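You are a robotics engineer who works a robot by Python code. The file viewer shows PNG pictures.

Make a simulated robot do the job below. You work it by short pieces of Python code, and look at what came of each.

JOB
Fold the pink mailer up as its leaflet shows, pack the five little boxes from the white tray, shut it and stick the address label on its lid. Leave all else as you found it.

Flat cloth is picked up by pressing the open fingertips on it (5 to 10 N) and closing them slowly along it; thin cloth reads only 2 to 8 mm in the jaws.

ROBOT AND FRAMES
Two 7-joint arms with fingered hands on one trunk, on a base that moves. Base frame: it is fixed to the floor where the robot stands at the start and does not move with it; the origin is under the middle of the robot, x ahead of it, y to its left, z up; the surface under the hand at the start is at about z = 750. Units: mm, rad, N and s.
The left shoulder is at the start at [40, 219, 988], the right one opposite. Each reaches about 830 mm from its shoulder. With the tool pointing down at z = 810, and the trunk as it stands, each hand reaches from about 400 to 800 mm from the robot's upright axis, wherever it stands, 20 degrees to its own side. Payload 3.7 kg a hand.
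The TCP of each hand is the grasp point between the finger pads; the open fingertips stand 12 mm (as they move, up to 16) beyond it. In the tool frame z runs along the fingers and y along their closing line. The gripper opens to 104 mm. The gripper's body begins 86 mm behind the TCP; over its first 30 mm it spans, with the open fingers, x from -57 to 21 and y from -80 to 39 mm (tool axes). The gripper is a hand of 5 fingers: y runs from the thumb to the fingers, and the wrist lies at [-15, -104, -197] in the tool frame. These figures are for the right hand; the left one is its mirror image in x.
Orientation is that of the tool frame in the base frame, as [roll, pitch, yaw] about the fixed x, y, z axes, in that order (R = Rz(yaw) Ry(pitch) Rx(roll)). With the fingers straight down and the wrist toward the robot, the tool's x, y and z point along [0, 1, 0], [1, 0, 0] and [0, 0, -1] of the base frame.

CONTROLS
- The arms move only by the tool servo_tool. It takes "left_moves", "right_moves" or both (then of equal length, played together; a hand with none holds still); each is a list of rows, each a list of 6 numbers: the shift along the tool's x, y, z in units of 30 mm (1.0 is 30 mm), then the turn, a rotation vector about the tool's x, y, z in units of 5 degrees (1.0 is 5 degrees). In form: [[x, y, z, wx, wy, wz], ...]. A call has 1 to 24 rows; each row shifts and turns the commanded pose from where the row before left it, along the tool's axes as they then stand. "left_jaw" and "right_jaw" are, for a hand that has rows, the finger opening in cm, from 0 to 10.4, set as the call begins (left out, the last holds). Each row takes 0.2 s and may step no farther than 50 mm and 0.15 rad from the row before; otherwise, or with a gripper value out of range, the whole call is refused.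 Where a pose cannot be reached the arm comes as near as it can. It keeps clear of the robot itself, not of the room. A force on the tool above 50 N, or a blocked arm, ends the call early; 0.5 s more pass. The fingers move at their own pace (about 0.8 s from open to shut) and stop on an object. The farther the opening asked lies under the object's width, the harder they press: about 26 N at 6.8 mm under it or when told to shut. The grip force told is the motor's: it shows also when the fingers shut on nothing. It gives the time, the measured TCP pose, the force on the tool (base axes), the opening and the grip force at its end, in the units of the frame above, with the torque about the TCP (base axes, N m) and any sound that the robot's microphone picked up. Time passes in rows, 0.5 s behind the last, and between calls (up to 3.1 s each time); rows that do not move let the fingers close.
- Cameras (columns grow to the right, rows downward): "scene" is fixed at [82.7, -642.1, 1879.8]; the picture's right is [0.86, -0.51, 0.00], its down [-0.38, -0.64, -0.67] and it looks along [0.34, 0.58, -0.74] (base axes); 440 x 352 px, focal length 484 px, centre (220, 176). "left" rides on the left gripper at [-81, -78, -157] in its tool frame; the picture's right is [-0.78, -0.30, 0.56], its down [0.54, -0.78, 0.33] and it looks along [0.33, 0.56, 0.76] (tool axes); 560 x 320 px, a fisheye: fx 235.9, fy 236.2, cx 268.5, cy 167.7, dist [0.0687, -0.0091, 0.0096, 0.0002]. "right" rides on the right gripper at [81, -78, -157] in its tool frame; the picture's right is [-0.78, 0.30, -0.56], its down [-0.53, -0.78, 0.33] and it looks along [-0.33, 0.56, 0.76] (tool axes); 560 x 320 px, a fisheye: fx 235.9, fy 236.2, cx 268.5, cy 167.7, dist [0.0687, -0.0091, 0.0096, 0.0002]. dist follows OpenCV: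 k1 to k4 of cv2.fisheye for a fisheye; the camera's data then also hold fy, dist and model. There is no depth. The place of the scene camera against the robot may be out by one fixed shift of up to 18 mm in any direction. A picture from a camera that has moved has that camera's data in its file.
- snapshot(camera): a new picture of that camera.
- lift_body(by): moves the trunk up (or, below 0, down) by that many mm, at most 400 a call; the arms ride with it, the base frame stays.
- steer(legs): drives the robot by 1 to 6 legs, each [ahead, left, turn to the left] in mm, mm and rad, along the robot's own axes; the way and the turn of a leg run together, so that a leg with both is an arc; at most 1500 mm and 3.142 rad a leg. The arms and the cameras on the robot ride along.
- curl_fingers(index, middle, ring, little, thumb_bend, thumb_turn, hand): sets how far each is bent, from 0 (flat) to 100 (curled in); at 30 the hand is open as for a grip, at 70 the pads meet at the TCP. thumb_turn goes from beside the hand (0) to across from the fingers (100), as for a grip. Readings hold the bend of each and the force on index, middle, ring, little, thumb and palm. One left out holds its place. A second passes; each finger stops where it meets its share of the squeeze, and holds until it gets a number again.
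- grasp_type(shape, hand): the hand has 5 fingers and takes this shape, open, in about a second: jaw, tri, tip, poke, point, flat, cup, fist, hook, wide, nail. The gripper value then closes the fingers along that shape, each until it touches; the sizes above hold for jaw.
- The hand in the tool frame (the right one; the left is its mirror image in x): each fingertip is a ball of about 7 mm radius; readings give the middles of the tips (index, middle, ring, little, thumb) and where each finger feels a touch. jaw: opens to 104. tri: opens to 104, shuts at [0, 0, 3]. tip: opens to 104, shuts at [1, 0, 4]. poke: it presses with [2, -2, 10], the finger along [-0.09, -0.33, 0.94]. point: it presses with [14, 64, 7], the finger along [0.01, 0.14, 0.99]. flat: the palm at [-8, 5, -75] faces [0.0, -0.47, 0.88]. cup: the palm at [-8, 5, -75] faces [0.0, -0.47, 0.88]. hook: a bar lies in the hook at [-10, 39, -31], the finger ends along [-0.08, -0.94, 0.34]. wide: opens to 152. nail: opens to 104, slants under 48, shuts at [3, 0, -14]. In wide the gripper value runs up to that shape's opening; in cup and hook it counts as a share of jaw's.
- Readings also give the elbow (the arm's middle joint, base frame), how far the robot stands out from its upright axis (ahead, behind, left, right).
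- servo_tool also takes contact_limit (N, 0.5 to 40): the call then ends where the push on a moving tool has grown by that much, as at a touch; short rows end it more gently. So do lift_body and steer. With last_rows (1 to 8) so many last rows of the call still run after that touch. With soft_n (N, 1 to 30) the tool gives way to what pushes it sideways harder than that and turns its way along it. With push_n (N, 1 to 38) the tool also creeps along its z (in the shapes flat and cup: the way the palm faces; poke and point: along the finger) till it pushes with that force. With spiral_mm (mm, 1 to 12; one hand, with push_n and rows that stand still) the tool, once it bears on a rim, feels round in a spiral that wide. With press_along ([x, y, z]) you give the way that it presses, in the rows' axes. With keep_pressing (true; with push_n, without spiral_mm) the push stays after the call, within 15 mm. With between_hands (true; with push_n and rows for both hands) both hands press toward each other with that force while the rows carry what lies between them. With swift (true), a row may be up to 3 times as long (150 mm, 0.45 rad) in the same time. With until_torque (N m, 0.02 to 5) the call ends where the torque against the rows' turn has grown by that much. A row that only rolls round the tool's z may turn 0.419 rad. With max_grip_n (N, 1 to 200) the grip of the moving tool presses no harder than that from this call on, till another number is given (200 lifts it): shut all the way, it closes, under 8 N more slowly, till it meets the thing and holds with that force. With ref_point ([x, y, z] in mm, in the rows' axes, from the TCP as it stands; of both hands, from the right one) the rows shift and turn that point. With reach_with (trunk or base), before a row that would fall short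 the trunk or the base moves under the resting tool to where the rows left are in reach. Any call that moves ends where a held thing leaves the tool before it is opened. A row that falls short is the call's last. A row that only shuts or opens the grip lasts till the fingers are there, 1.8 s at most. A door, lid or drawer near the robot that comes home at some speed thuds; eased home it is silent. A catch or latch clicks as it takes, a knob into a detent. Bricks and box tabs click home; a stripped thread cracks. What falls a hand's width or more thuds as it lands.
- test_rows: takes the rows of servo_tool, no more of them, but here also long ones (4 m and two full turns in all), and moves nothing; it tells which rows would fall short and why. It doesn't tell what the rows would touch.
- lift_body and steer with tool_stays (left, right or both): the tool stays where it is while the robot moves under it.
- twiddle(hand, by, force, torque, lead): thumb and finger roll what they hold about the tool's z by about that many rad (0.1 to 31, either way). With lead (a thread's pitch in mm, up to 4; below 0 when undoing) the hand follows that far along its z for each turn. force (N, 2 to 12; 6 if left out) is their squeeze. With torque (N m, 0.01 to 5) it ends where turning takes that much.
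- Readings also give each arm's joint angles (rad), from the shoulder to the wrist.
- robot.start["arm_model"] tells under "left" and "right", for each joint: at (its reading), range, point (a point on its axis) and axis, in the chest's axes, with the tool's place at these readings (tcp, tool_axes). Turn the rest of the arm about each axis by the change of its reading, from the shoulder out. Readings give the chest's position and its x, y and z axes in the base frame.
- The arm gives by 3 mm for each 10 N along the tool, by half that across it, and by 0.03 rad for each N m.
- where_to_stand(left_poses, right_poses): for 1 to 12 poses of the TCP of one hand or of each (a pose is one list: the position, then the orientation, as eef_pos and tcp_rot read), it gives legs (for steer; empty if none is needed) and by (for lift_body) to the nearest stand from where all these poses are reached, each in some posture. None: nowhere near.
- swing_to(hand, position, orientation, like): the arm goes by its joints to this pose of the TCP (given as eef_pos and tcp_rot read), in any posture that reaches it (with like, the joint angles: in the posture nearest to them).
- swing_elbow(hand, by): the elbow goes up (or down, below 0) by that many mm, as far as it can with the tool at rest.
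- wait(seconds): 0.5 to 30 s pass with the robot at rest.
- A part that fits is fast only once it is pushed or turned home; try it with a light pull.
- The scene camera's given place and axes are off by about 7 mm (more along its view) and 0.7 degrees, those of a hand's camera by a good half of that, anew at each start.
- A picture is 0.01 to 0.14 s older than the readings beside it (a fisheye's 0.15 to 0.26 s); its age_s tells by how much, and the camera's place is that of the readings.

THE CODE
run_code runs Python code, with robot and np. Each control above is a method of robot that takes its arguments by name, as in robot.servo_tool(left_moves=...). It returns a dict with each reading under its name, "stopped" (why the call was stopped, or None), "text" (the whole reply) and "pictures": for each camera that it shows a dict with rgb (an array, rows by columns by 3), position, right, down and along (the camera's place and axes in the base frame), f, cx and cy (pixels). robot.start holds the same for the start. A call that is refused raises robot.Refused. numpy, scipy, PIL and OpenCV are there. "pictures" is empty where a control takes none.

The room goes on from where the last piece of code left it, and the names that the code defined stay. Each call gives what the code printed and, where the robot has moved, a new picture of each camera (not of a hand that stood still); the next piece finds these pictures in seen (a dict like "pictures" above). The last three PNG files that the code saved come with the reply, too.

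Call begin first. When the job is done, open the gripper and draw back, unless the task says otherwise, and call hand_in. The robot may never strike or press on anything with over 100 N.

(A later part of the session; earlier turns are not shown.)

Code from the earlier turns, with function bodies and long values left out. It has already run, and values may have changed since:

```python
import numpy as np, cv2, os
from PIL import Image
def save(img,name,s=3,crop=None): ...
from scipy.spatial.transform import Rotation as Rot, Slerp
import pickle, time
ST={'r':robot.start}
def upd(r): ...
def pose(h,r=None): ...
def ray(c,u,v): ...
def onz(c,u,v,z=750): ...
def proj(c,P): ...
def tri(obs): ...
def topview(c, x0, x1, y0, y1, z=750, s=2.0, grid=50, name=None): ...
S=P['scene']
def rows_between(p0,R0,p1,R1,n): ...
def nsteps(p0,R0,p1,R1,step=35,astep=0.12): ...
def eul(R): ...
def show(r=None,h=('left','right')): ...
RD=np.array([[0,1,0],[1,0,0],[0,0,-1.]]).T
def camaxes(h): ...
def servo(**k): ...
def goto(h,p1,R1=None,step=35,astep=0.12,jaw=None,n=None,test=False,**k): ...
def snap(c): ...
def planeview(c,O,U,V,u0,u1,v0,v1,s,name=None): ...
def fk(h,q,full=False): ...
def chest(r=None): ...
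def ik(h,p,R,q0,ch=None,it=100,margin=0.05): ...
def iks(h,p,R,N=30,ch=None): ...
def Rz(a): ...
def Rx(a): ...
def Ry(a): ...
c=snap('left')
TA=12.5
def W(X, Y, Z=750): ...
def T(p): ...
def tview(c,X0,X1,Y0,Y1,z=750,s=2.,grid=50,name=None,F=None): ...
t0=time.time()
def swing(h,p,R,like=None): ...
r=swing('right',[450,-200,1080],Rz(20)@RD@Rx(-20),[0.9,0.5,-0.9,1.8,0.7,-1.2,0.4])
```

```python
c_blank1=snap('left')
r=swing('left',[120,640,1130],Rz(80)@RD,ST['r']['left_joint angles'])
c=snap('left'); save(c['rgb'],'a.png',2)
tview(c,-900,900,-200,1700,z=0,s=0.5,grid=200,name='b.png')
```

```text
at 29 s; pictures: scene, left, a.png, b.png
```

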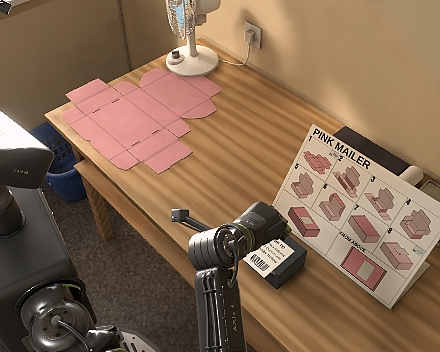

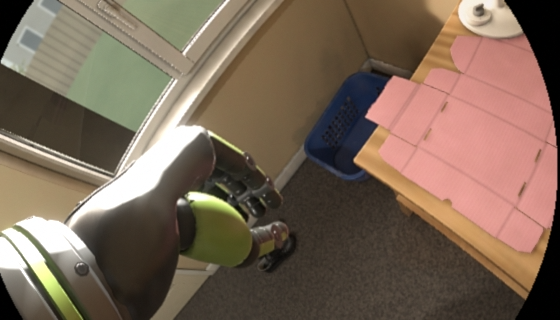

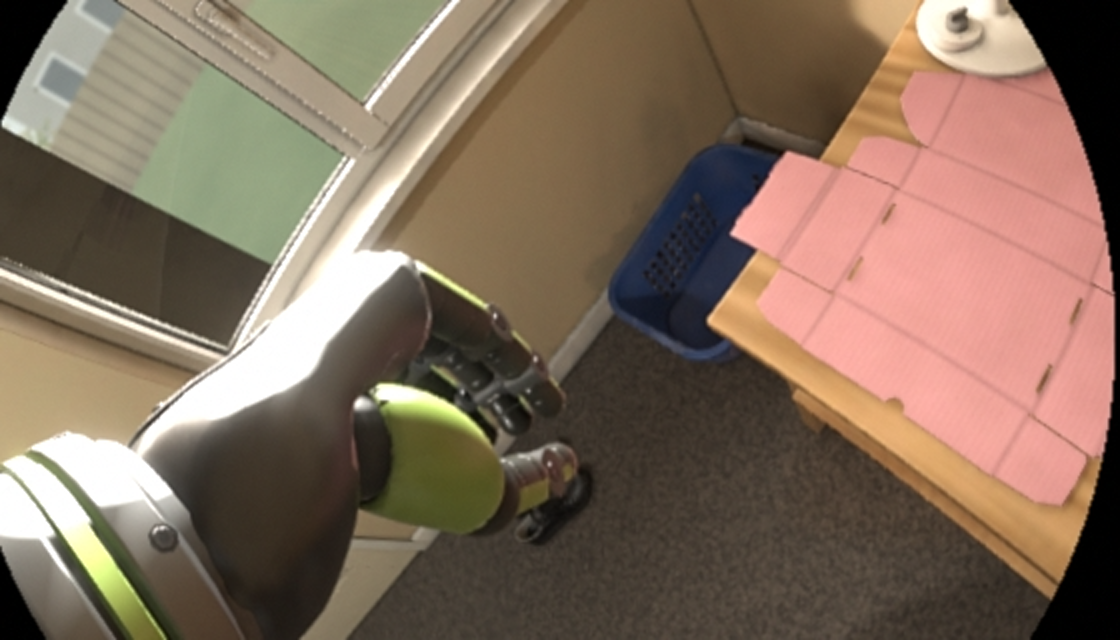

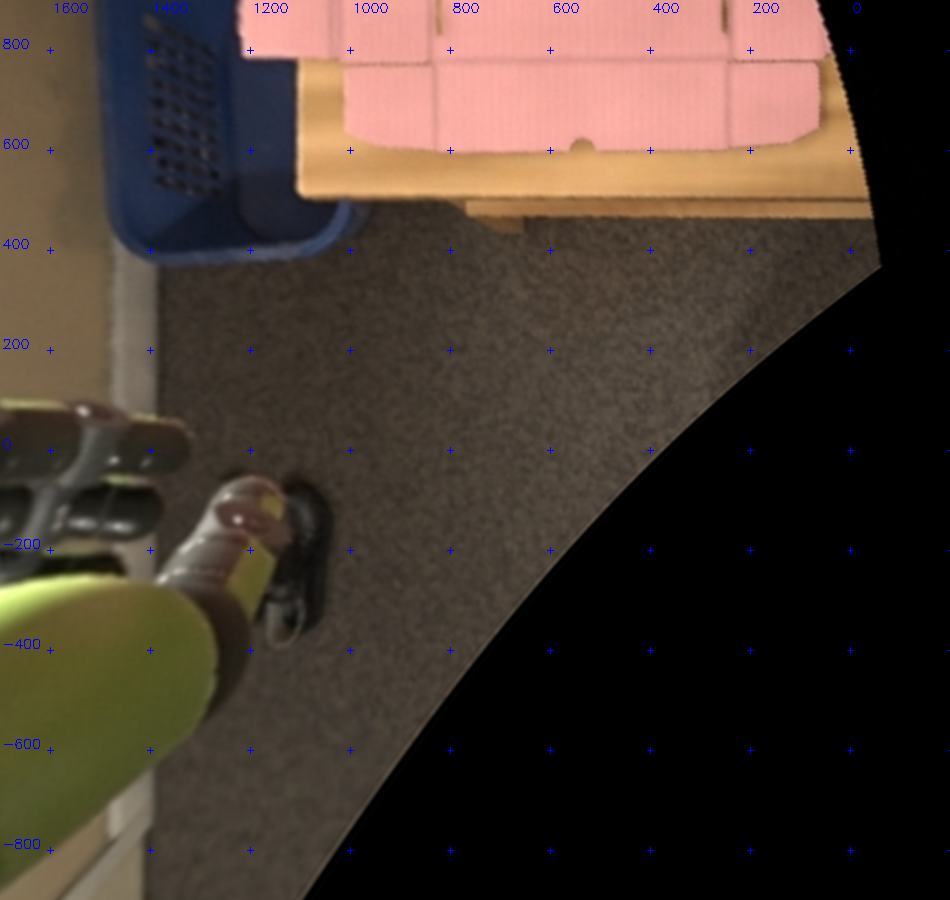

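```python
p,e=tri([(c,792/2,392/2),(S,222/3,495/3)]); print('shelf',T(p),e)
p,e=tri([(c,708/2,321/2),(S,135/3,345/3)]); print('corner',T(p),e)
r=swing('left',[450,200,1080],Rz(-20)@RD@Rx(-20),[1.574, 1.197, -1.056, 2.276, 1.234, -1.229, 0.782]); print(r['left_joint angles'],r['left_elbow'])
def base():
    x,y,h=ST['r']['robot x, y, heading']; t=T([x,y,0]); return np.array([t[0],t[1],np.degrees(h)-TA])
def drive(X,Y,hd=0,**k):
    x,y,h=ST['r']['robot x, y, heading']
    tgt=W(X,Y,0); dh=np.radians(hd+TA)-h
    legs=[]
    if abs(dh)>0.004: legs.append([0,0,float(dh)]); h=h+dh
    d=Rz(-np.degrees(h))@(tgt-[x,y,0]); legs.append([float(d[0]),float(d[1]),0])
    r=upd(robot.steer(legs=legs,**k)); print('base',base(),r['stopped']); return r
r=drive(-60,450)
show(r); print(r['robot x, y, heading'],r['chest position'])
tview(snap('left'),350,1150,200,850,s=1.2,name='a.png')
```

```text
shelf [401.2 653.  555.2] [0.6749646747613995, 0.5548586278397298]
corner [388.5 745.8 750.8] [0.41294163168832526, 0.30273035692199246]
[1.344, 1.182, -0.88, 2.313, 1.152, -1.251, 0.771] [175.7, 507.3, 1108.3]
base [-61.8 439.8   0.1] None
left pos [ 243.   714.2 1079.5] rpy [160.1, -0.2, 82.5] F [0.0, 0.4, 0.0] w 10.0 gf 0.1 ff [0.1, 0.0, 0.0, 0.0, 0.0, 0.0]
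right pos [ 331.7  323.2 1079.2] rpy [160.1, 0.0, 122.6] F [1.2, 0.2, 0.0] w 10.1 gf 0.0 ff [0.0, 0.1, 0.0, 0.0, 0.0, 0.0]
[-155.5, 416.0, 0.22] [-151.1, 421.2, 1126.8]
at 37 s; pictures: scene, right, left, a.png
```

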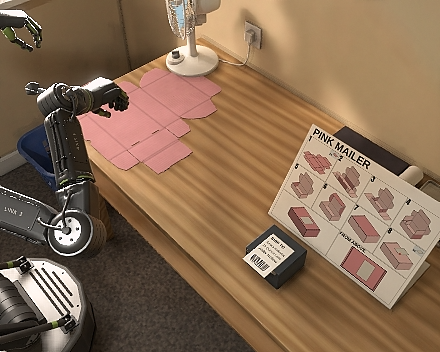

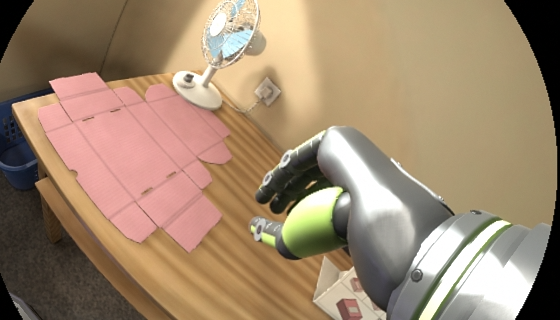

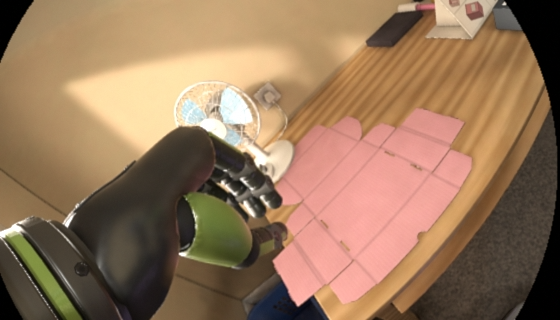

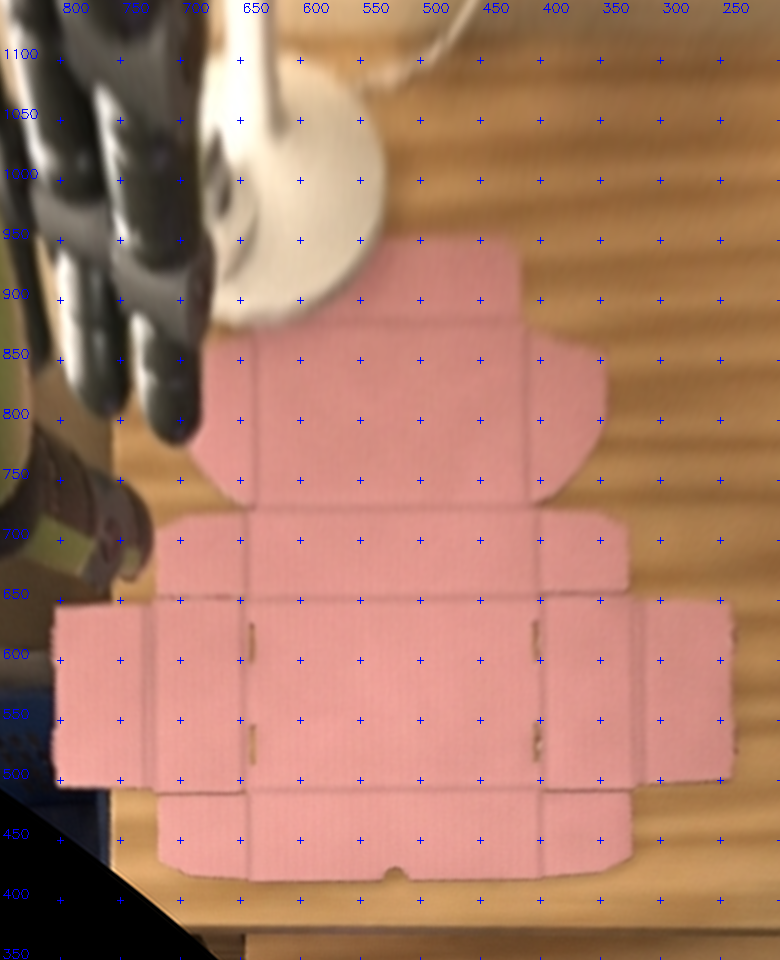

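```python
def Rt(yaw=0,tilt=0,roll=0): return Rz(TA+yaw)@RD@Rx(-tilt)@Rz(roll)
def tpos(h): return T(pose(h)[0])
def go(h,X,Y,Z,R=None,chk=True,**k):
    r=goto(h,W(X,Y,Z),R,**k)
    if r is None: return
    p,Rm=pose(h); e=np.linalg.norm(T(p)-[X,Y,Z])
    if chk and e>6: print('!! off',h,T(p),'want',(X,Y,Z),[l for l in r['text'].split('\n') if 'short' in l or 'joint ' in l and 'angles' not in l])
    return r
def shot(h):
    c=snap(h); c=dict(c); 
    if h!='scene': c['hand']=h; c['tcp']=pose(h)
    return c
CAL={'left':[],'right':[]}
go('right',420,50,1000,Rt(10,10))
for X,Y,Z,yaw,tilt in [(520,680,950,0,0),(520,700,850,-20,0),(560,600,850,10,10),(480,620,900,-50,0),(600,700,900,-40,-10),(480,640,830,0,25),(560,520,880,-20,-10)]:
    r=go('left',X,Y,Z,Rt(yaw,tilt)); robot.wait(seconds=0.5); upd(robot.wait(seconds=0.5)); CAL['left'].append(shot('left'))
    print(np.round(r['left_joint angles'],2).tolist())
go('left',430,820,1000,Rt(-10,10))
for X,Y,Z,yaw,tilt in [(520,300,950,0,0),(520,320,850,20,0),(560,400,850,-10,10),(480,380,900,50,0),(600,320,900,40,-10),(480,360,830,0,25),(560,450,880,20,-10)]:
    r=go('right',X,Y,Z,Rt(yaw,tilt)); upd(robot.wait(seconds=0.5)); CAL['right'].append(shot('right'))
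    print(np.round(r['right_joint angles'],2).tolist())
def montage(ims,n,name):
    h,w=ims[0].shape[:2]; rows=(len(ims)+n-1)//n
    M=np.zeros((rows*h,n*w,3),np.uint8)
    for i,im in enumerate(ims): M[i//n*h:i//n*h+h,i%n*w:i%n*w+w]=im
    Image.fromarray(M).save(name)
montage([tview(c,350,1000,200,850,s=0.45,grid=0) for c in CAL['left']+CAL['right']],5,'a.png')
```

```text
[1.28, 0.82, -1.05, 1.7, 0.95, -1.42, 0.76]
[1.09, 0.89, -1.06, 1.58, 1.11, -1.06, 0.28]
[1.1, 0.54, -1.13, 1.6, 0.43, -1.36, 1.12]
[1.19, 0.83, -1.06, 1.66, 1.42, -1.16, -0.14]
[1.4, 0.5, -1.09, 0.78, 1.41, -1.32, -0.5]
[0.77, 0.9, -1.1, 2.06, 0.08, -1.12, 1.25]
[1.3, 0.31, -1.12, 1.17, 1.0, -1.36, 0.41]
[1.32, 0.58, -1.09, 1.67, 0.85, -1.54, 0.91]
[1.15, 0.64, -1.16, 1.64, 0.9, -1.18, 0.6]
[1.15, 0.26, -1.22, 1.46, 0.36, -1.47, 1.24]
[1.25, 0.59, -1.14, 1.65, 1.25, -1.18, 0.1]
[1.42, 0.29, -1.14, 0.82, 1.31, -1.28, -0.24]
[0.91, 0.59, -1.28, 1.99, -0.01, -1.37, 1.34]
[1.35, 0.12, -1.16, 1.05, 0.96, -1.36, 0.5]
at 76 s; pictures: scene, right, left, a.png
```

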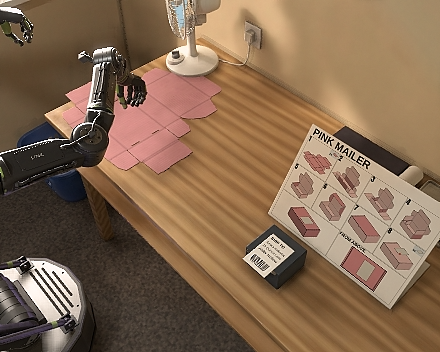

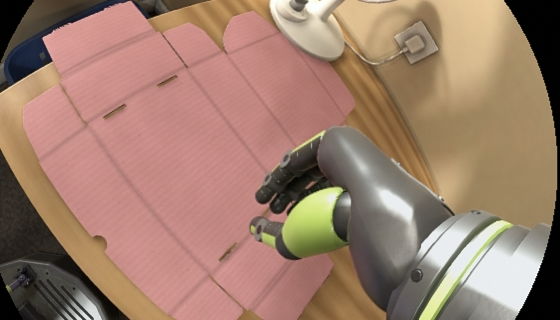

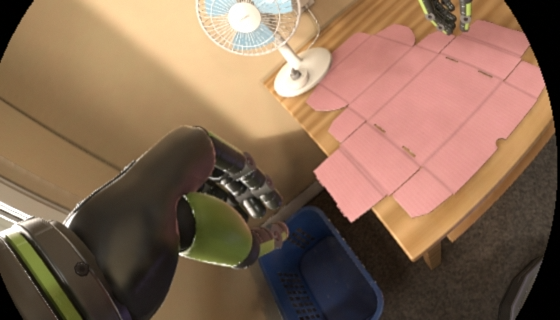

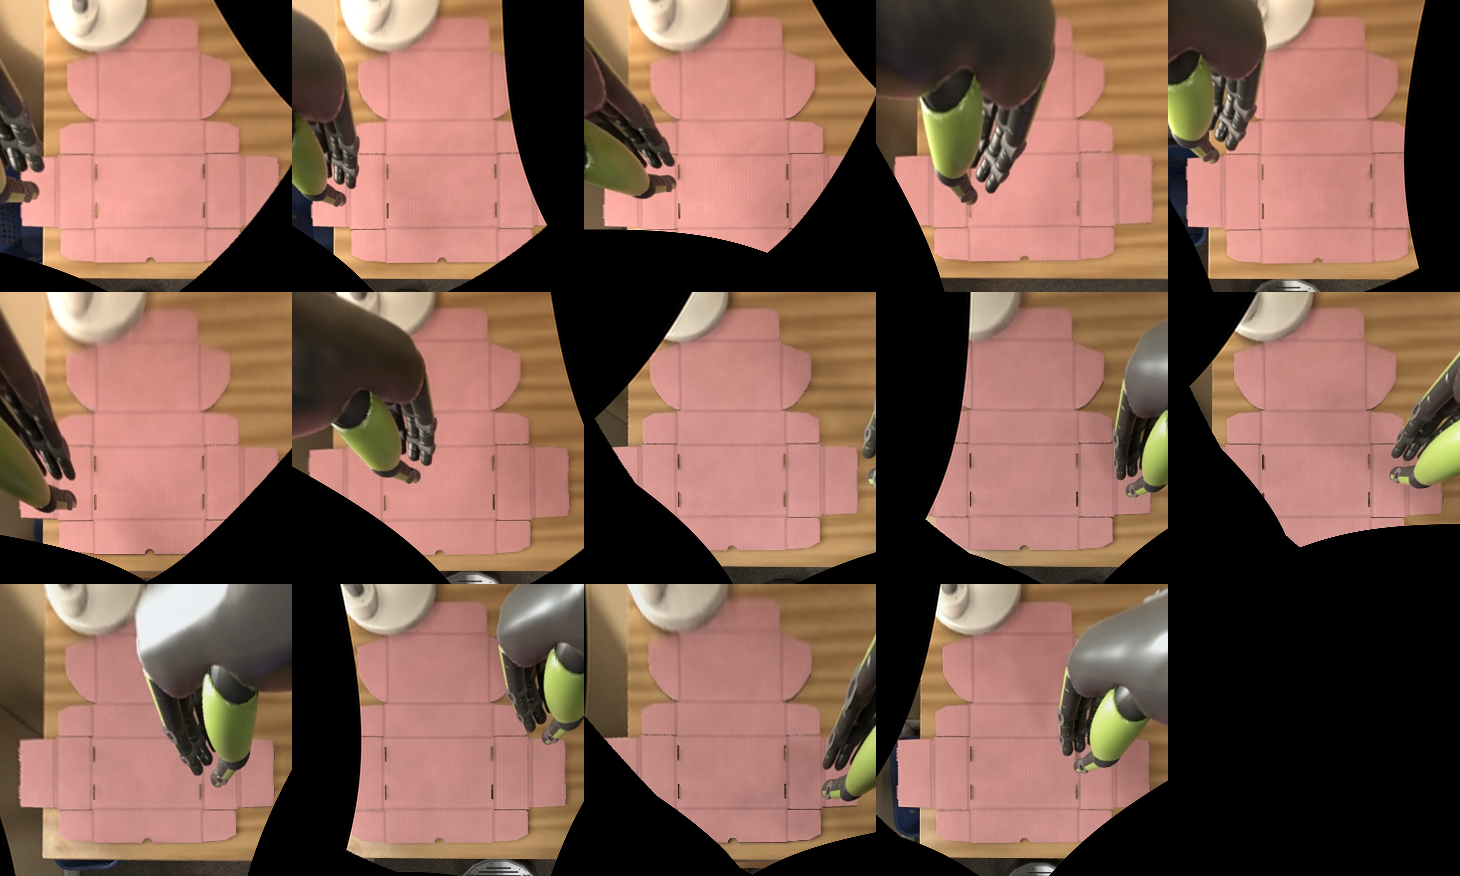

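```python
from scipy.optimize import least_squares
def handmask(h):
    m=np.zeros((320,560),np.uint8)
    poly=np.array([(245,235),(250,185),(275,145),(320,120),(355,120),(455,205),(560,215),(560,320),(375,320),(345,258),(290,265)]) if h=='right' else np.array([(295,235),(290,185),(255,140),(210,120),(175,120),(60,210),(0,210),(0,320),(170,320),(190,265),(250,275)])
    cv2.fillPoly(m,[poly],255); 
    yy,xx=np.mgrid[:320,:560]; m[np.hypot(xx-268.5,yy-167.7)>272]=255; m[:4]=255;m[-4:]=255;m[:,:4]=255;m[:,-4:]=255
    return m
HM={h:handmask(h) for h in('left','right')}
feats=[(491,644),(491,396),(652,644),(652,397),(729,641),(729,401),(886,636),(886,409),(420,519),(614,639),(529,639),(614,400),(529,400),(491,320),(652,320),(491,720),(652,720),(956,415),(860,342),(860,702),(712,323),(430,322),(430,715),(497,236),(648,236)]
views=CAL['left']+CAL['right']+[dict(S)]
sc=2.
def gray(im): 
    g=im[...,0].astype(np.float32)*0.3+im[...,1]*0.3+im[...,2]*0.4
    return g
rect=[gray(tview(c,350,1000,200,850,s=sc,grid=0)) for c in views]
def px(X,Y): return (850-Y)*sc,(1000-X)*sc
def vis(c,X,Y,m=18):
    for dx in(-m,0,m):
        for dy in(-m,0,m):
            u,v=proj(c,W(X+dx,Y+dy,750))
            H_,W_=c['rgb'].shape[:2]
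            if not(0<=u<W_-1 and 0<=v<H_-1): return False
            if 'hand' in c and HM[c['hand']][int(v),int(u)]: return False
    return True
OBS=[]
for fi,(X,Y) in enumerate(feats):
    vs=[i for i,c in enumerate(views) if vis(c,X,Y) and not(i==len(views)-1 and Y<560 and X<560)]
    if len(vs)<3: continue
    ref=min([i for i in vs if i<14],key=lambda i:np.linalg.norm(views[i]['position']-W(X,Y))/abs(ray(views[i],*proj(views[i],W(X,Y)))[2]))
    u,v=map(int,px(X,Y)); a=36; b=20
    tpl=rect[ref][v-a:v+a,u-a:u+a]
    for i in vs:
        win=rect[i][v-a-b:v+a+b,u-a-b:u+a+b]
        if win.shape!=(2*(a+b),)*2: continue
        res=cv2.matchTemplate(win,tpl,cv2.TM_CCOEFF_NORMED); _,mx,_,(mu,mv)=cv2.minMaxLoc(res)
        if mx<0.7 or not(0<mu<2*b and 0<mv<2*b): continue
        du=mu-b+0.5*(res[mv,mu-1]-res[mv,mu+1])/(res[mv,mu-1]-2*mx+res[mv,mu+1]); dv=mv-b+0.5*(res[mv-1,mu]-res[mv+1,mu])/(res[mv-1,mu]-2*mx+res[mv+1,mu])
        OBS.append((fi,i,proj(views[i],W(X-dv/sc,Y-du/sc,750))))
print(len(OBS))
def corr(c,x):
    c=dict(c); A=np.stack([c['right'],c['down'],c['along']],1)
    c['position']=c['position']+A@x[:3]; A=A@Rot.from_rotvec(np.radians(x[3:6])).as_matrix()
    c['right'],c['down'],c['along']=A.T; return c
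def resid(x):
    cc={'left':x[0:6],'right':x[6:12],None:x[12:18]}; z=x[18]; F=x[19:].reshape(-1,2)
    vv=[corr(c,cc[c.get('hand')]) for c in views]
    r=[proj(vv[i],W(F[fi,0],F[fi,1],z))-uv for fi,i,uv in OBS]
    pri=np.r_[x[0:3]/4,x[3:6]/.4,x[6:9]/4,x[9:12]/.4,x[12:15]/12,x[15:18]/.7,((F-np.array(feats))/100).ravel()]*0.5
    return np.r_[np.concatenate(r),pri]
x0=np.r_[np.zeros(18),751,np.array(feats,float).ravel()]
print(np.sqrt(np.mean(resid(x0)[:2*len(OBS)]**2)))
sol=least_squares(resid,x0,loss='soft_l1',f_scale=0.7)
print(np.sqrt(np.mean(sol.fun[:2*len(OBS)]**2)),np.round(sol.x[:19],2).tolist())
for i in range(len(views)):
    rr=np.array([sol.fun[2*k:2*k+2] for k,o in enumerate(OBS) if o[1]==i]); print(i,len(rr),np.round(rr.mean(0),2).tolist(),np.round(rr.std(0),2).tolist())
```

```text
Traceback (most recent call last):
  File "code17", line 36, in <module>
    res=cv2.matchTemplate(win,tpl,cv2.TM_CCOEFF_NORMED); _,mx,_,(mu,mv)=cv2.minMaxLoc(res)
cv2.error: OpenCV(4.12.0) /io/opencv/modules/imgproc/src/templmatch.cpp:1168: error: (-215:Assertion failed) (depth == CV_8U || depth == CV_32F) && type == _templ.type() && _img.dims() <= 2 in function 'matchTemplate'
at 76 s; pictures: none, as the robot has not moved
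```

```python
rect=[a.astype(np.float32) for a in rect]
OBS=[]
for fi,(X,Y) in enumerate(feats):
    vs=[i for i,c in enumerate(views) if vis(c,X,Y) and not(i==len(views)-1 and Y<560 and X<560)]
    if len(vs)<3: continue
    ref=min([i for i in vs if i<14],key=lambda i:np.linalg.norm(views[i]['position']-W(X,Y))/abs(ray(views[i],*proj(views[i],W(X,Y)))[2]))
    u,v=map(int,px(X,Y)); a=36; b=20
    tpl=rect[ref][v-a:v+a,u-a:u+a]
    for i in vs:
        win=rect[i][v-a-b:v+a+b,u-a-b:u+a+b]
        if win.shape!=(2*(a+b),)*2: continue
        res=cv2.matchTemplate(win,tpl,cv2.TM_CCOEFF_NORMED); _,mx,_,(mu,mv)=cv2.minMaxLoc(res)
        if mx<0.7 or not(0<mu<2*b and 0<mv<2*b): continue
        du=mu-b+0.5*(res[mv,mu-1]-res[mv,mu+1])/(res[mv,mu-1]-2*mx+res[mv,mu+1]); dv=mv-b+0.5*(res[mv-1,mu]-res[mv+1,mu])/(res[mv-1,mu]-2*mx+res[mv+1,mu])
        OBS.append((fi,i,proj(views[i],W(X-dv/sc,Y-du/sc,750))))
print(len(OBS))
def corr(c,x):
    c=dict(c); A=np.stack([c['right'],c['down'],c['along']],1)
    c['position']=c['position']+A@x[:3]; A=A@Rot.from_rotvec(np.radians(x[3:6])).as_matrix()
    c['right'],c['down'],c['along']=A.T; return c
RTA=Rz(TA)
def W(X,Y,Z=750): return RTA@np.array([X,Y,Z],float)
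def T(p): return np.array(p,float)@RTA
def resid(x):
    cc={'left':x[0:6],'right':x[6:12],None:x[12:18]}; z=x[18]; F=x[19:].reshape(-1,2)
    vv=[corr(c,cc[c.get('hand')]) for c in views]
    r=[proj(vv[i],W(F[fi,0],F[fi,1],z))-uv for fi,i,uv in OBS]
    pri=np.r_[x[0:3]/4,x[3:6]/.4,x[6:9]/4,x[9:12]/.4,x[12:15]/12,x[15:18]/.7,((F-np.array(feats))/100).ravel()]*0.5
    return np.r_[np.concatenate(r),pri]
x0=np.r_[np.zeros(18),751,np.array(feats,float).ravel()]
print(np.sqrt(np.mean(resid(x0)[:2*len(OBS)]**2)))
sol=least_squares(resid,x0,loss='soft_l1',f_scale=0.7,max_nfev=30)
print(np.sqrt(np.mean(sol.fun[:2*len(OBS)]**2)),np.round(sol.x[:19],2).tolist())
for i in range(len(views)):
    rr=np.array([sol.fun[2*k:2*k+2] for k,o in enumerate(OBS) if o[1]==i]); print(i,len(rr),np.round(rr.mean(0),2).tolist(),np.round(rr.std(0),2).tolist())
```

```text
212
2.0238357128910143
0.344965623354191 [1.63, -1.81, 7.96, 0.02, -0.29, -0.03, -1.31, -0.61, -1.4, -0.11, 0.19, -0.4, 6.41, 0.32, -5.31, -0.06, -0.04, 0.04, 751.38]
0 20 [-0.11, 0.31] [0.13, 0.31]
1 13 [-0.34, -0.43] [0.18, 0.19]
2 10 [-0.31, 0.13] [0.27, 0.4]
3 15 [0.16, 0.16] [0.23, 0.23]
4 15 [-0.03, -0.26] [0.3, 0.27]
5 16 [0.23, 0.01] [0.39, 0.24]
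6 16 [0.23, -0.08] [0.24, 0.28]
7 17 [0.15, 0.0] [0.19, 0.2]
8 15 [-0.77, -0.06] [0.25, 0.14]
9 11 [-0.04, -0.01] [0.17, 0.17]
10 14 [0.26, 0.18] [0.11, 0.32]
11 13 [0.41, 0.34] [0.2, 0.15]
12 15 [0.1, -0.34] [0.18, 0.14]
13 12 [-0.25, -0.03] [0.21, 0.17]
14 10 [0.0, 0.0] [0.13, 0.14]
at 76 s; pictures: none, as the robot has not moved
```

```python
CC={'left':sol.x[0:6].copy(),'right':sol.x[6:12].copy(),'scene':sol.x[12:18].copy()}
def shot(h):
    c=corr(snap(h),CC[h]); c['name']=h
    if h!='scene': c['hand']=h; c['tcp']=pose(h)
    return c
def fix(h,c=None):
    c=corr(c or seen[h],CC[h]); c['name']=h
    if h!='scene': c['hand']=h
    return c
vv=[corr(c,CC[c['hand']]) for c in views[:14]]
st=[];wt=[]
for c in vv:
    im=tview(c,400,970,220,820,z=751.4,s=2.4,grid=0).astype(np.float32)
    cm=dict(c); cm['rgb']=np.repeat((255-HM[c['hand']])[...,None],3,2)
    m=tview(cm,400,970,220,820,z=751.4,s=2.4,grid=0)[...,0]>250
    st.append(im); wt.append(m.astype(np.float32))
st=np.array(st);wt=np.array(wt)
mean=(st*wt[...,None]).sum(0)/np.maximum(wt.sum(0),1)[...,None]
blur=cv2.GaussianBlur(mean,(0,0),4)
out=np.clip(mean+1.5*(mean-blur),0,255).astype(np.uint8).copy()
for x in range(400,970,50):
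    cv2.putText(out,str(x),(2,int((970-x)*2.4)-2),0,0.45,(0,0,255),1)
    for y in range(250,820,50): cv2.drawMarker(out,(int((820-y)*2.4),int((970-x)*2.4)),(0,0,255),cv2.MARKER_CROSS,7,1)
for y in range(250,820,50): cv2.putText(out,str(y),(int((820-y)*2.4),12),0,0.45,(0,0,255),1)
Image.fromarray(out).save('a.png')
g=mean.mean(2)
from scipy.signal import find_peaks
def prof_y(X0,X1):
    p=g[int((970-X1)*2.4):int((970-X0)*2.4)].mean(0); p=cv2.GaussianBlur(p[None],(0,0),8)[0]-p
    return np.round(820-(find_peaks(p,height=1.5)[0]+.5)/2.4,1).tolist()
def prof_x(Y0,Y1):
    p=g[:,int((820-Y1)*2.4):int((820-Y0)*2.4)].mean(1); p=cv2.GaussianBlur(p[None],(0,0),8)[0]-p
    return np.round(970-(find_peaks(p,height=1.5)[0]+.5)/2.4,1).tolist()
print(prof_y(555,590));print(prof_y(520,540));print(prof_y(440,480));print(prof_y(665,705));print(prof_y(800,845));print(prof_x(440,500));print(prof_x(550,610))
```

```text
[802.7, 726.9, 719.4, 644.4, 630.2, 600.2, 584.8, 577.3, 569.4, 561.9, 554.4, 546.5, 538.5, 531.0, 523.5, 516.0, 508.1, 500.6, 492.7, 484.8, 477.3, 469.8, 462.3, 446.9, 416.0, 398.1, 379.4, 356.5, 323.5, 316.0, 298.5, 240.6]
[804.8, 742.7, 726.5, 719.0, 700.6, 670.2, 662.7, 645.2, 637.7, 615.2, 607.3, 599.8, 591.9, 584.4, 576.5, 561.5, 553.5, 546.0, 538.5, 531.0, 523.1, 515.6, 507.7, 492.7, 484.8, 476.9, 454.0, 446.0, 438.5, 431.0, 403.5, 379.0, 371.5, 364.0, 355.6, 322.7, 315.6, 239.0]
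[818.1, 817.3, 811.9, 755.6, 716.9, 679.8, 672.3, 664.8, 640.2, 616.9, 609.4, 586.5, 579.0, 571.5, 555.6, 548.1, 540.2, 532.7, 524.8, 516.9, 509.4, 501.9, 494.4, 486.5, 479.0, 471.0, 463.5, 456.0, 448.5, 440.6, 432.7, 400.2, 374.0, 366.0, 358.5, 351.0, 323.1]
[753.5, 718.1, 642.3, 486.9, 479.0, 402.7, 325.2]
[811.0, 803.5, 801.9, 753.5, 703.5, 635.2, 411.9, 343.1]
[961.9, 887.3, 732.7, 657.3, 499.0, 423.1]
[886.5, 731.5, 656.5, 498.1, 422.3]
at 76 s; pictures: a.png
```

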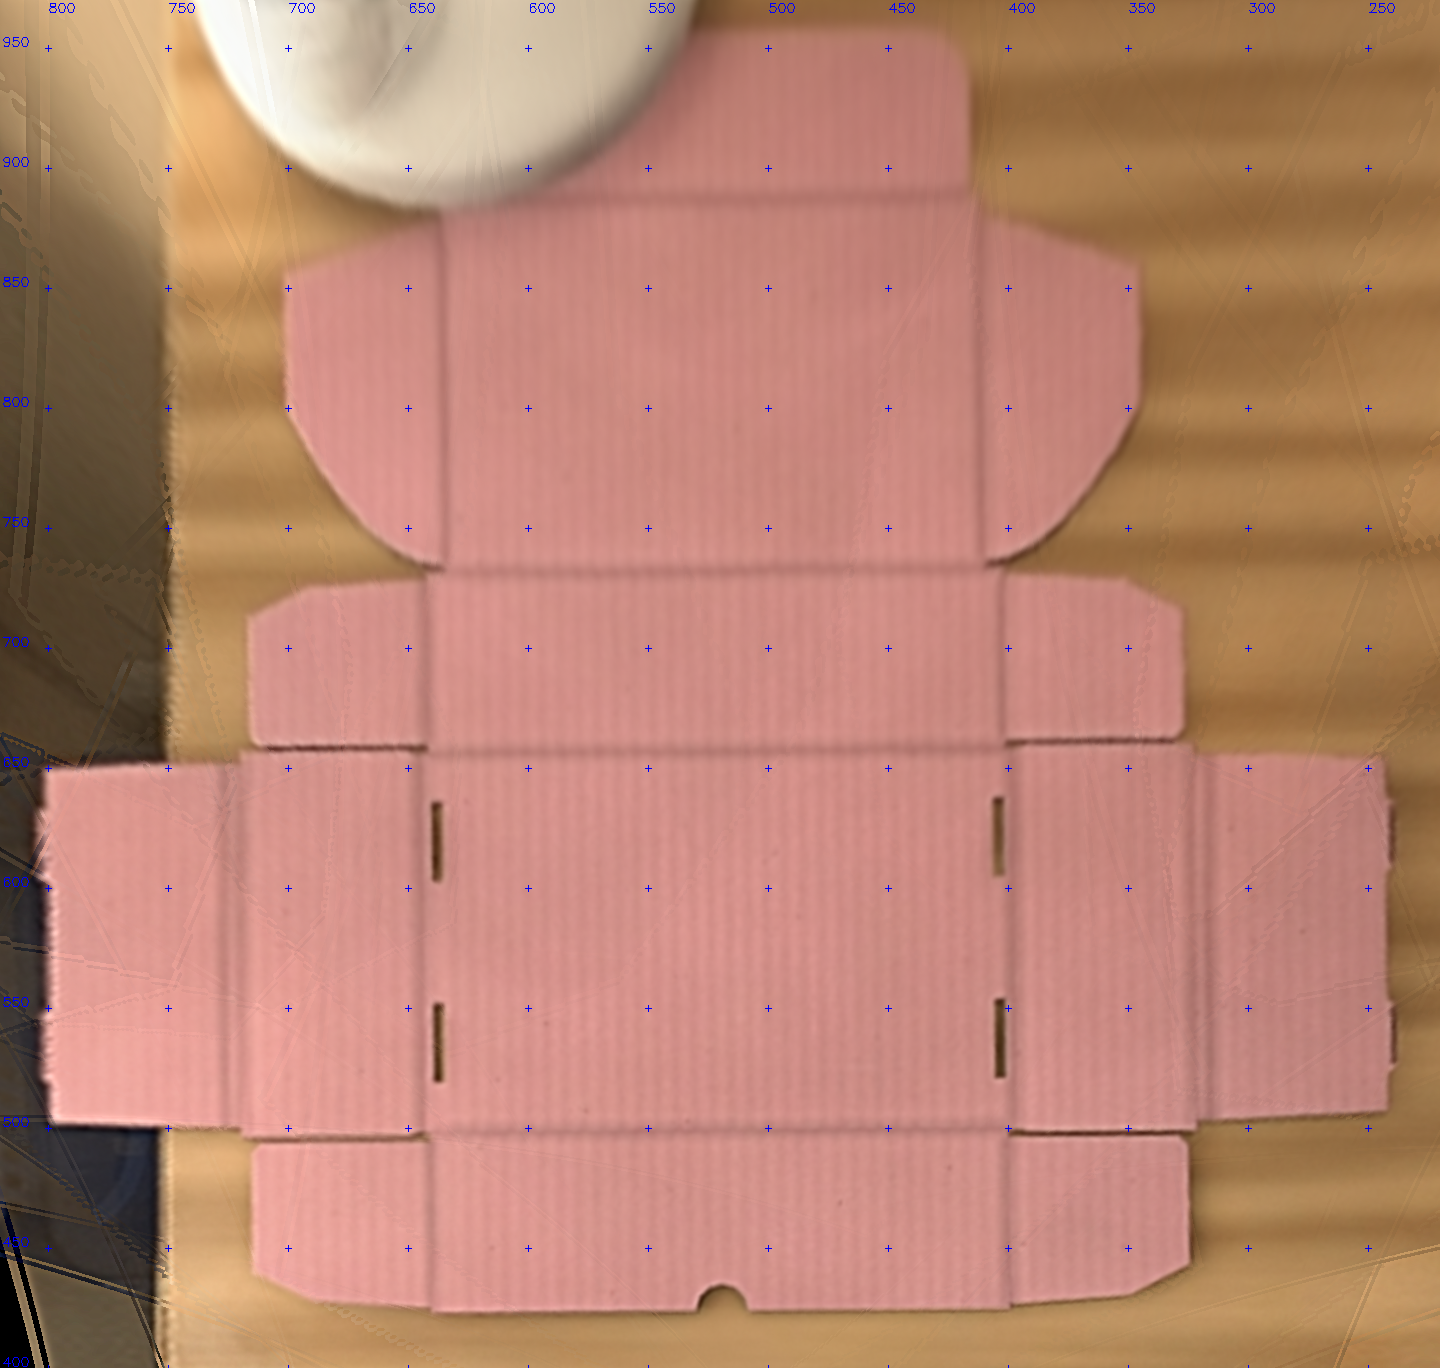

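```python
# ---- mailer model (B frame: x away from robot, y left, z up; origin base centre, mid thickness)
def H(R=np.eye(3),t=(0,0,0)):
    M=np.eye(4); M[:3,:3]=R; M[:3,3]=t; return M
def hinge(p,ax,a):
    R=Rot.from_rotvec(np.radians(a)*np.array(ax,float)).as_matrix(); p=np.array([p[0],p[1],0.]); return H(R,p-R@p)
bx,by=79.2,123.2
def mir(P,s): return [(x,y*s) for x,y in P]
PAN={'base':(None,None,None,[(-bx,-by),(bx,-by),(bx,by),(-bx,by)]),
 'F':('base',(-bx,0),(0,1,0),[(-bx,-120),(-bx,120),(-153.7,120),(-153.7,10.5),(-146.5,7.5),(-143.2,0),(-146.5,-7.5),(-153.7,-10.5),(-153.7,-120)]),
 'B':('base',(bx,0),(0,-1,0),[(bx,-120),(bx,120),(154.2,120),(154.2,-120)]),
 'lid':('B',(154.2,0),(0,-1,0),[(154.2,-111.7),(154.2,111.7),(309.2,111.7),(309.2,-111.7)]),
 'tuck':('lid',(309.2,0),(0,-1,0),[(309.2,-107.5),(309.2,107.5),(362,107.5),(374,102),(379.7,90),(379.7,-90),(374,-102),(362,-107.5)])}
for s,n in((1,'L'),(-1,'R')):
    PAN['eF'+n]=('F',(0,120*s),(s,0,0),mir([(-82,120),(-82,191),(-86,195),(-136,195),(-148,172),(-152,120)],s))
    PAN['eB'+n]=('B',(0,120*s),(s,0,0),mir([(82,120),(82,191),(86,195),(136,195),(148,172),(152,120)],s))
    PAN['o'+n]=('base',(0,by*s),(s,0,0),mir([(-80.5,by),(80.5,by),(80.5,198.2),(-80.5,198.2)],s))
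    PAN['s'+n]=('o'+n,(0,198.2*s),(s,0,0),mir([(-76.5,198.2),(76.5,198.2),(76.5,205.8),(-76.5,205.8)],s))
    PAN['i'+n]=('s'+n,(0,205.8*s),(s,0,0),mir([(-76.5,205.8),(76.5,205.8),(73.5,279.3),(56,279.3),(54,281.8),(29,281.8),(27,279.3),(-27,279.3),(-29,281.8),(-54,281.8),(-56,279.3),(-73.5,279.3)],s))
    PAN['f'+n]=('lid',(0,111.7*s),(s,0,0),mir([(157,111.7),(161,128),(174,145),(198,164),(225,178.5),(281,178.5),(304,111.7)],s))
BX={'X':577.8,'Y':521.3,'Z':750.7,'yaw':0.55,'pitch':0.,'roll':0.}
for k in PAN:
    if k!='base': BX[k]=0.
def frames(b=None):
    b=b or BX; M={'base':H(Rz(b['yaw'])@Ry(b['pitch'])@Rx(b['roll']),(b['X'],b['Y'],b['Z']))}
    for k,(par,p,ax,poly) in PAN.items():
        if par: M[k]=M[par]@hinge(p,ax,b[k])
    return M
def PT(k,x,y,z=0,b=None,M=None):  # point on panel (flat coords) -> table frame
    M=M or frames(b); return (M[k]@np.array([x,y,z,1.]))[:3]
def polys(b=None):
    M=frames(b); return {k:(np.c_[np.array(v[3]),np.zeros(len(v[3])),np.ones(len(v[3]))]@M[k].T)[:,:3] for k,v in PAN.items()}
def dens(P,d=8,closed=True):
    out=[]
    for i in range(len(P)-(0 if closed else 1)):
        a,b=P[i],P[(i+1)%len(P)]; n=max(1,int(np.linalg.norm(b-a)/d)); out+= [a+(b-a)*j/n for j in range(n)]
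    return np.array(out)
def over(c,name=None,s=2.5,crop=None,b=None,only=None,pts=None,wire=True):
    img=c['rgb']; x0=y0=0
    if crop: x0,y0,x1,y1=crop; img=img[y0:y1,x0:x1]
    im=cv2.resize(img,None,fx=s,fy=s,interpolation=cv2.INTER_CUBIC).copy()
    f=lambda P:((proj(c,P@RTA.T)-[x0,y0]+.5)*s-.5)
    if wire:
        for k,P in polys(b).items():
            if only and k not in only: continue
            for u,v in f(dens(P,5)):
                if abs(u)<5000 and abs(v)<5000: cv2.circle(im,(int(round(u)),int(round(v))),1,(0,90,255),-1)
    if pts is not None:
        for u,v in f(np.array(pts,float)): cv2.drawMarker(im,(int(u),int(v)),(255,255,0),cv2.MARKER_CROSS,11,1)
    if name: Image.fromarray(im).save(name)
    return im
r=go('right',680,430,830,Rt(15,20)); upd(robot.wait(seconds=0.5))
c=shot('right'); over(c,'a.png'); cfan0=c
save(c['rgb'],'b.png',6,(150,0,370,130))
```

```text
at 78 s; pictures: scene, right, a.png, b.png
```

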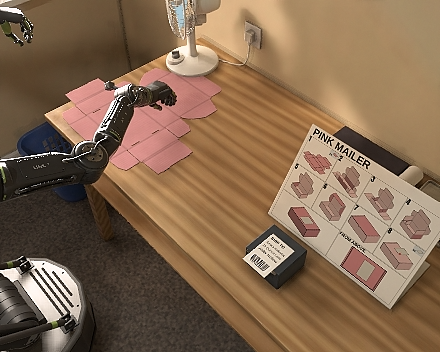

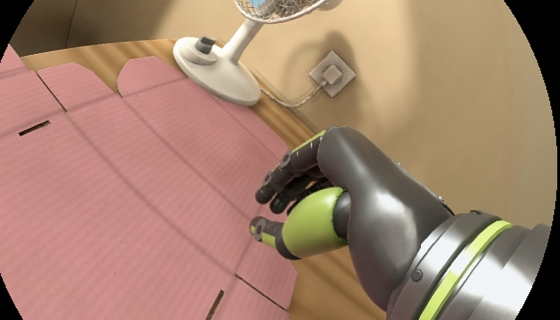

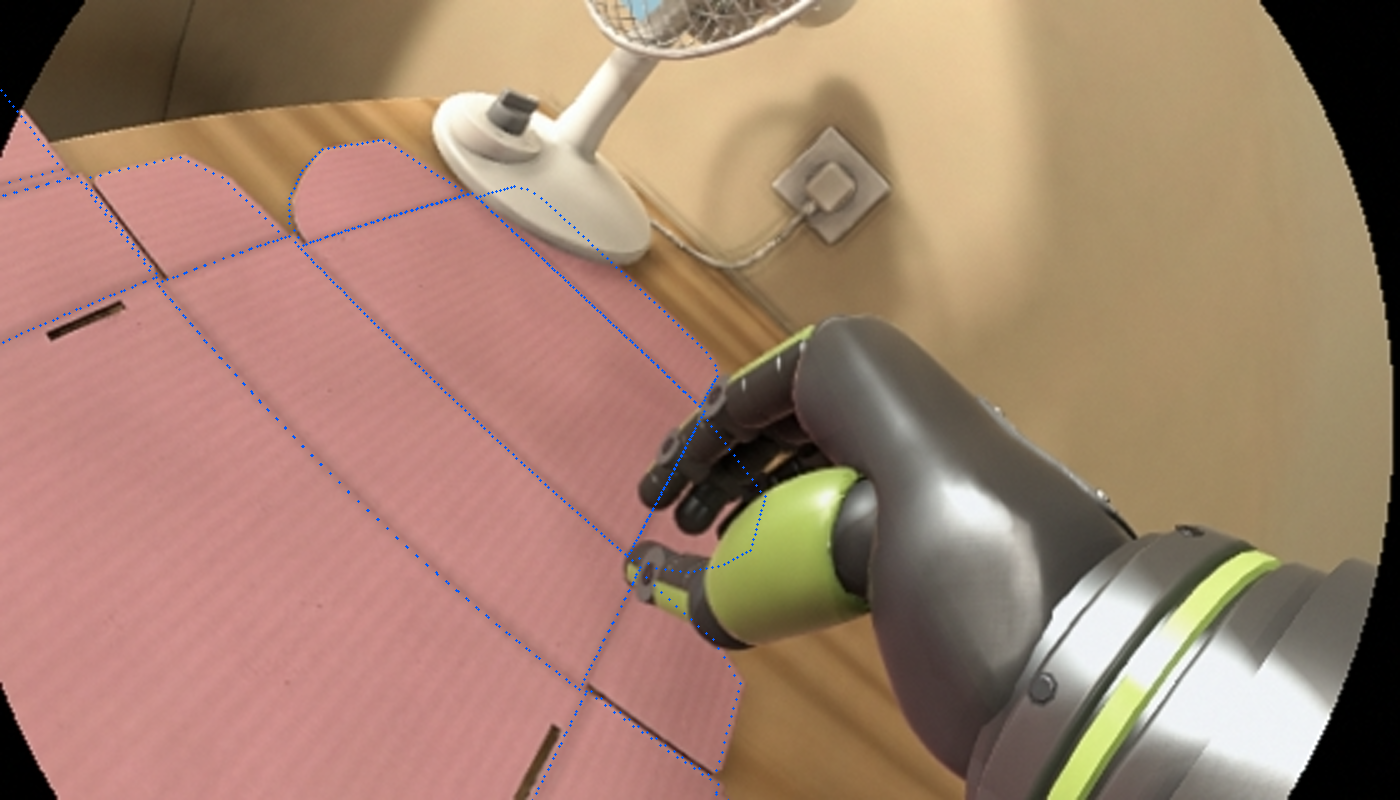

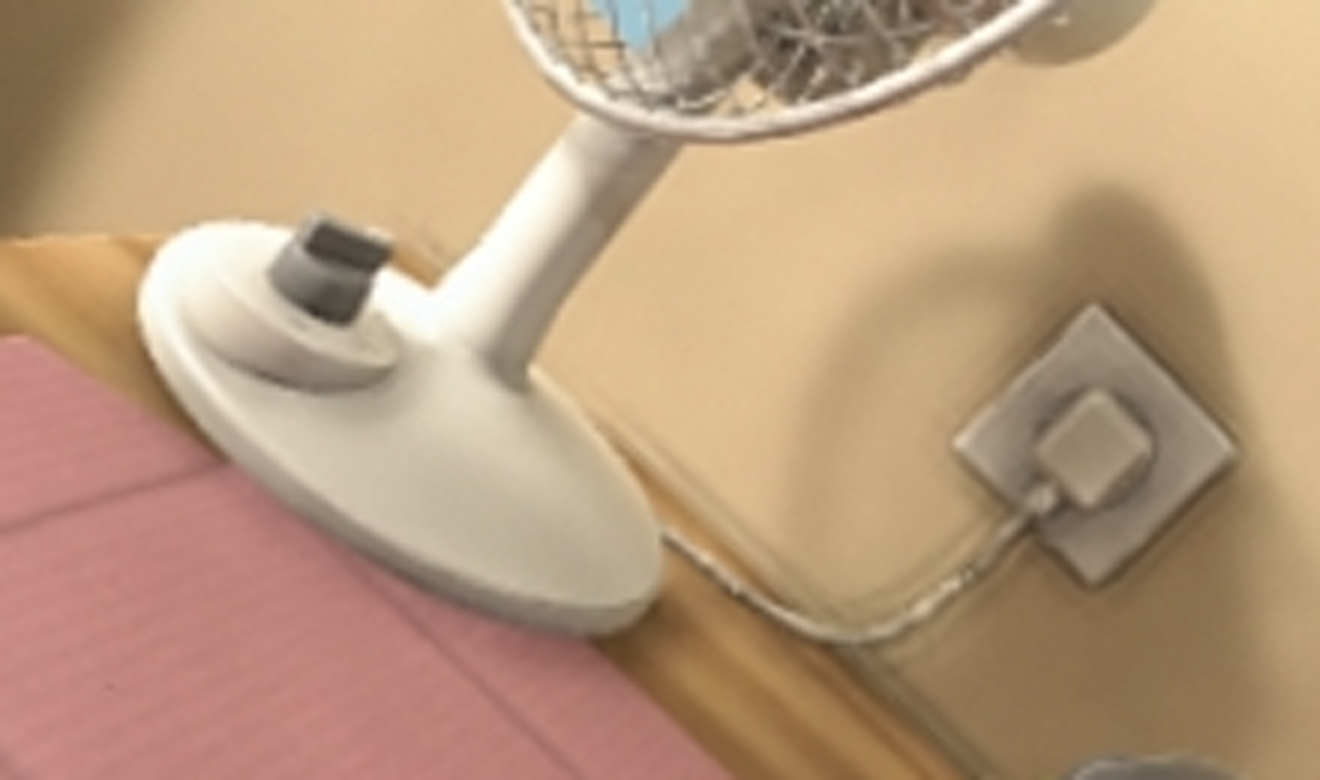

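```python
def F(h,r=None):
    r=r or ST['r']; return T(r.get(h+'_mean force',r[h+'_contact_force']))
def tips(h,r=None):
    r=r or ST['r']; p,R=pose(h,r); return T(np.array(r[h+'_fingertips'])@R.T+p)
def rep(h,r=None):
    r=r or ST['r']
    print(h,'T',T(r[h+'_eef_pos']),'F',F(h,r),'ff',r[h+'_finger forces'],'w',r[h+'_width'],'stop:',r['stopped'],[l for l in r['text'].split('\n') if any(w in l for w in('sound','short','heard','click','thud'))])
def relrows(h,d,n,R=None):
    R=pose(h)[1] if R is None else R
    return [list(R.T@(RTA@np.array(d,float))/30/n)+[0,0,0]]*n
def rel(h,d,n=None,still=0,jaw=None,**k):
    n=n or max(1,int(np.ceil(np.linalg.norm(d)/20)))
    kw={h+'_moves':relrows(h,d,n)+[[0]*6]*still}
    if jaw is not None: kw[h+'_jaw']=jaw
    return servo(**kw,**k)
fan_ref=snap('scene')['rgb'].copy(); fanL=shot('left')
go('right',600,560,800,Rt(15,0),jaw=9); rel('right',[0,0,-25],still=3); rep('right')
rel('right',[0,0,-20],n=10,contact_limit=3); rep('right'); print(tips('right'))
rel('right',[0,0,0],n=5,push_n=10); rep('right')
rel('right',[-15,0,0],n=8,push_n=10); rep('right')
c=shot('left'); over(c,'a.png',4,(230,0,560,260))
```

```text
right T [600.2 560.9 776. ] F [ 0.2 -0.1 -0.4] ff [0.1, 0.0, 0.0, 0.0, 0.0, 0.1] w 91.3 stop: None []
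right T [599.6 560.4 764.6] F [-0.3  1.2  0.8] ff [0.1, 0.9, 0.0, 0.0, 0.5, 0.0] w 91.3 stop: stopped in row 9 (right hand): the force on the tool changed by as much as was asked; the commanded pose now lies on the row's line, as far along as the tool got []
[[648.2 578.2 760.6]
 [654.  563.4 761.1]
 [658.4 546.2 765.6]
 [659.6 531.5 780.9]
 [548.2 546.6 761.7]]
right T [599.3 559.4 764.1] F [0.3 0.2 8.2] ff [0.2, 3.7, 0.0, 0.0, 6.9, 0.0] w 91.6 stop: None []
right T [591.4 558.9 763.9] F [-0.5 -0.2  1.6] ff [0.0, 1.5, 0.1, 0.0, 0.0, 0.0] w 88.7 stop: stopped in row 6 (right hand): the held thing left the tool; the commanded pose is now the measured one []
at 87 s; pictures: scene, right, a.png
```

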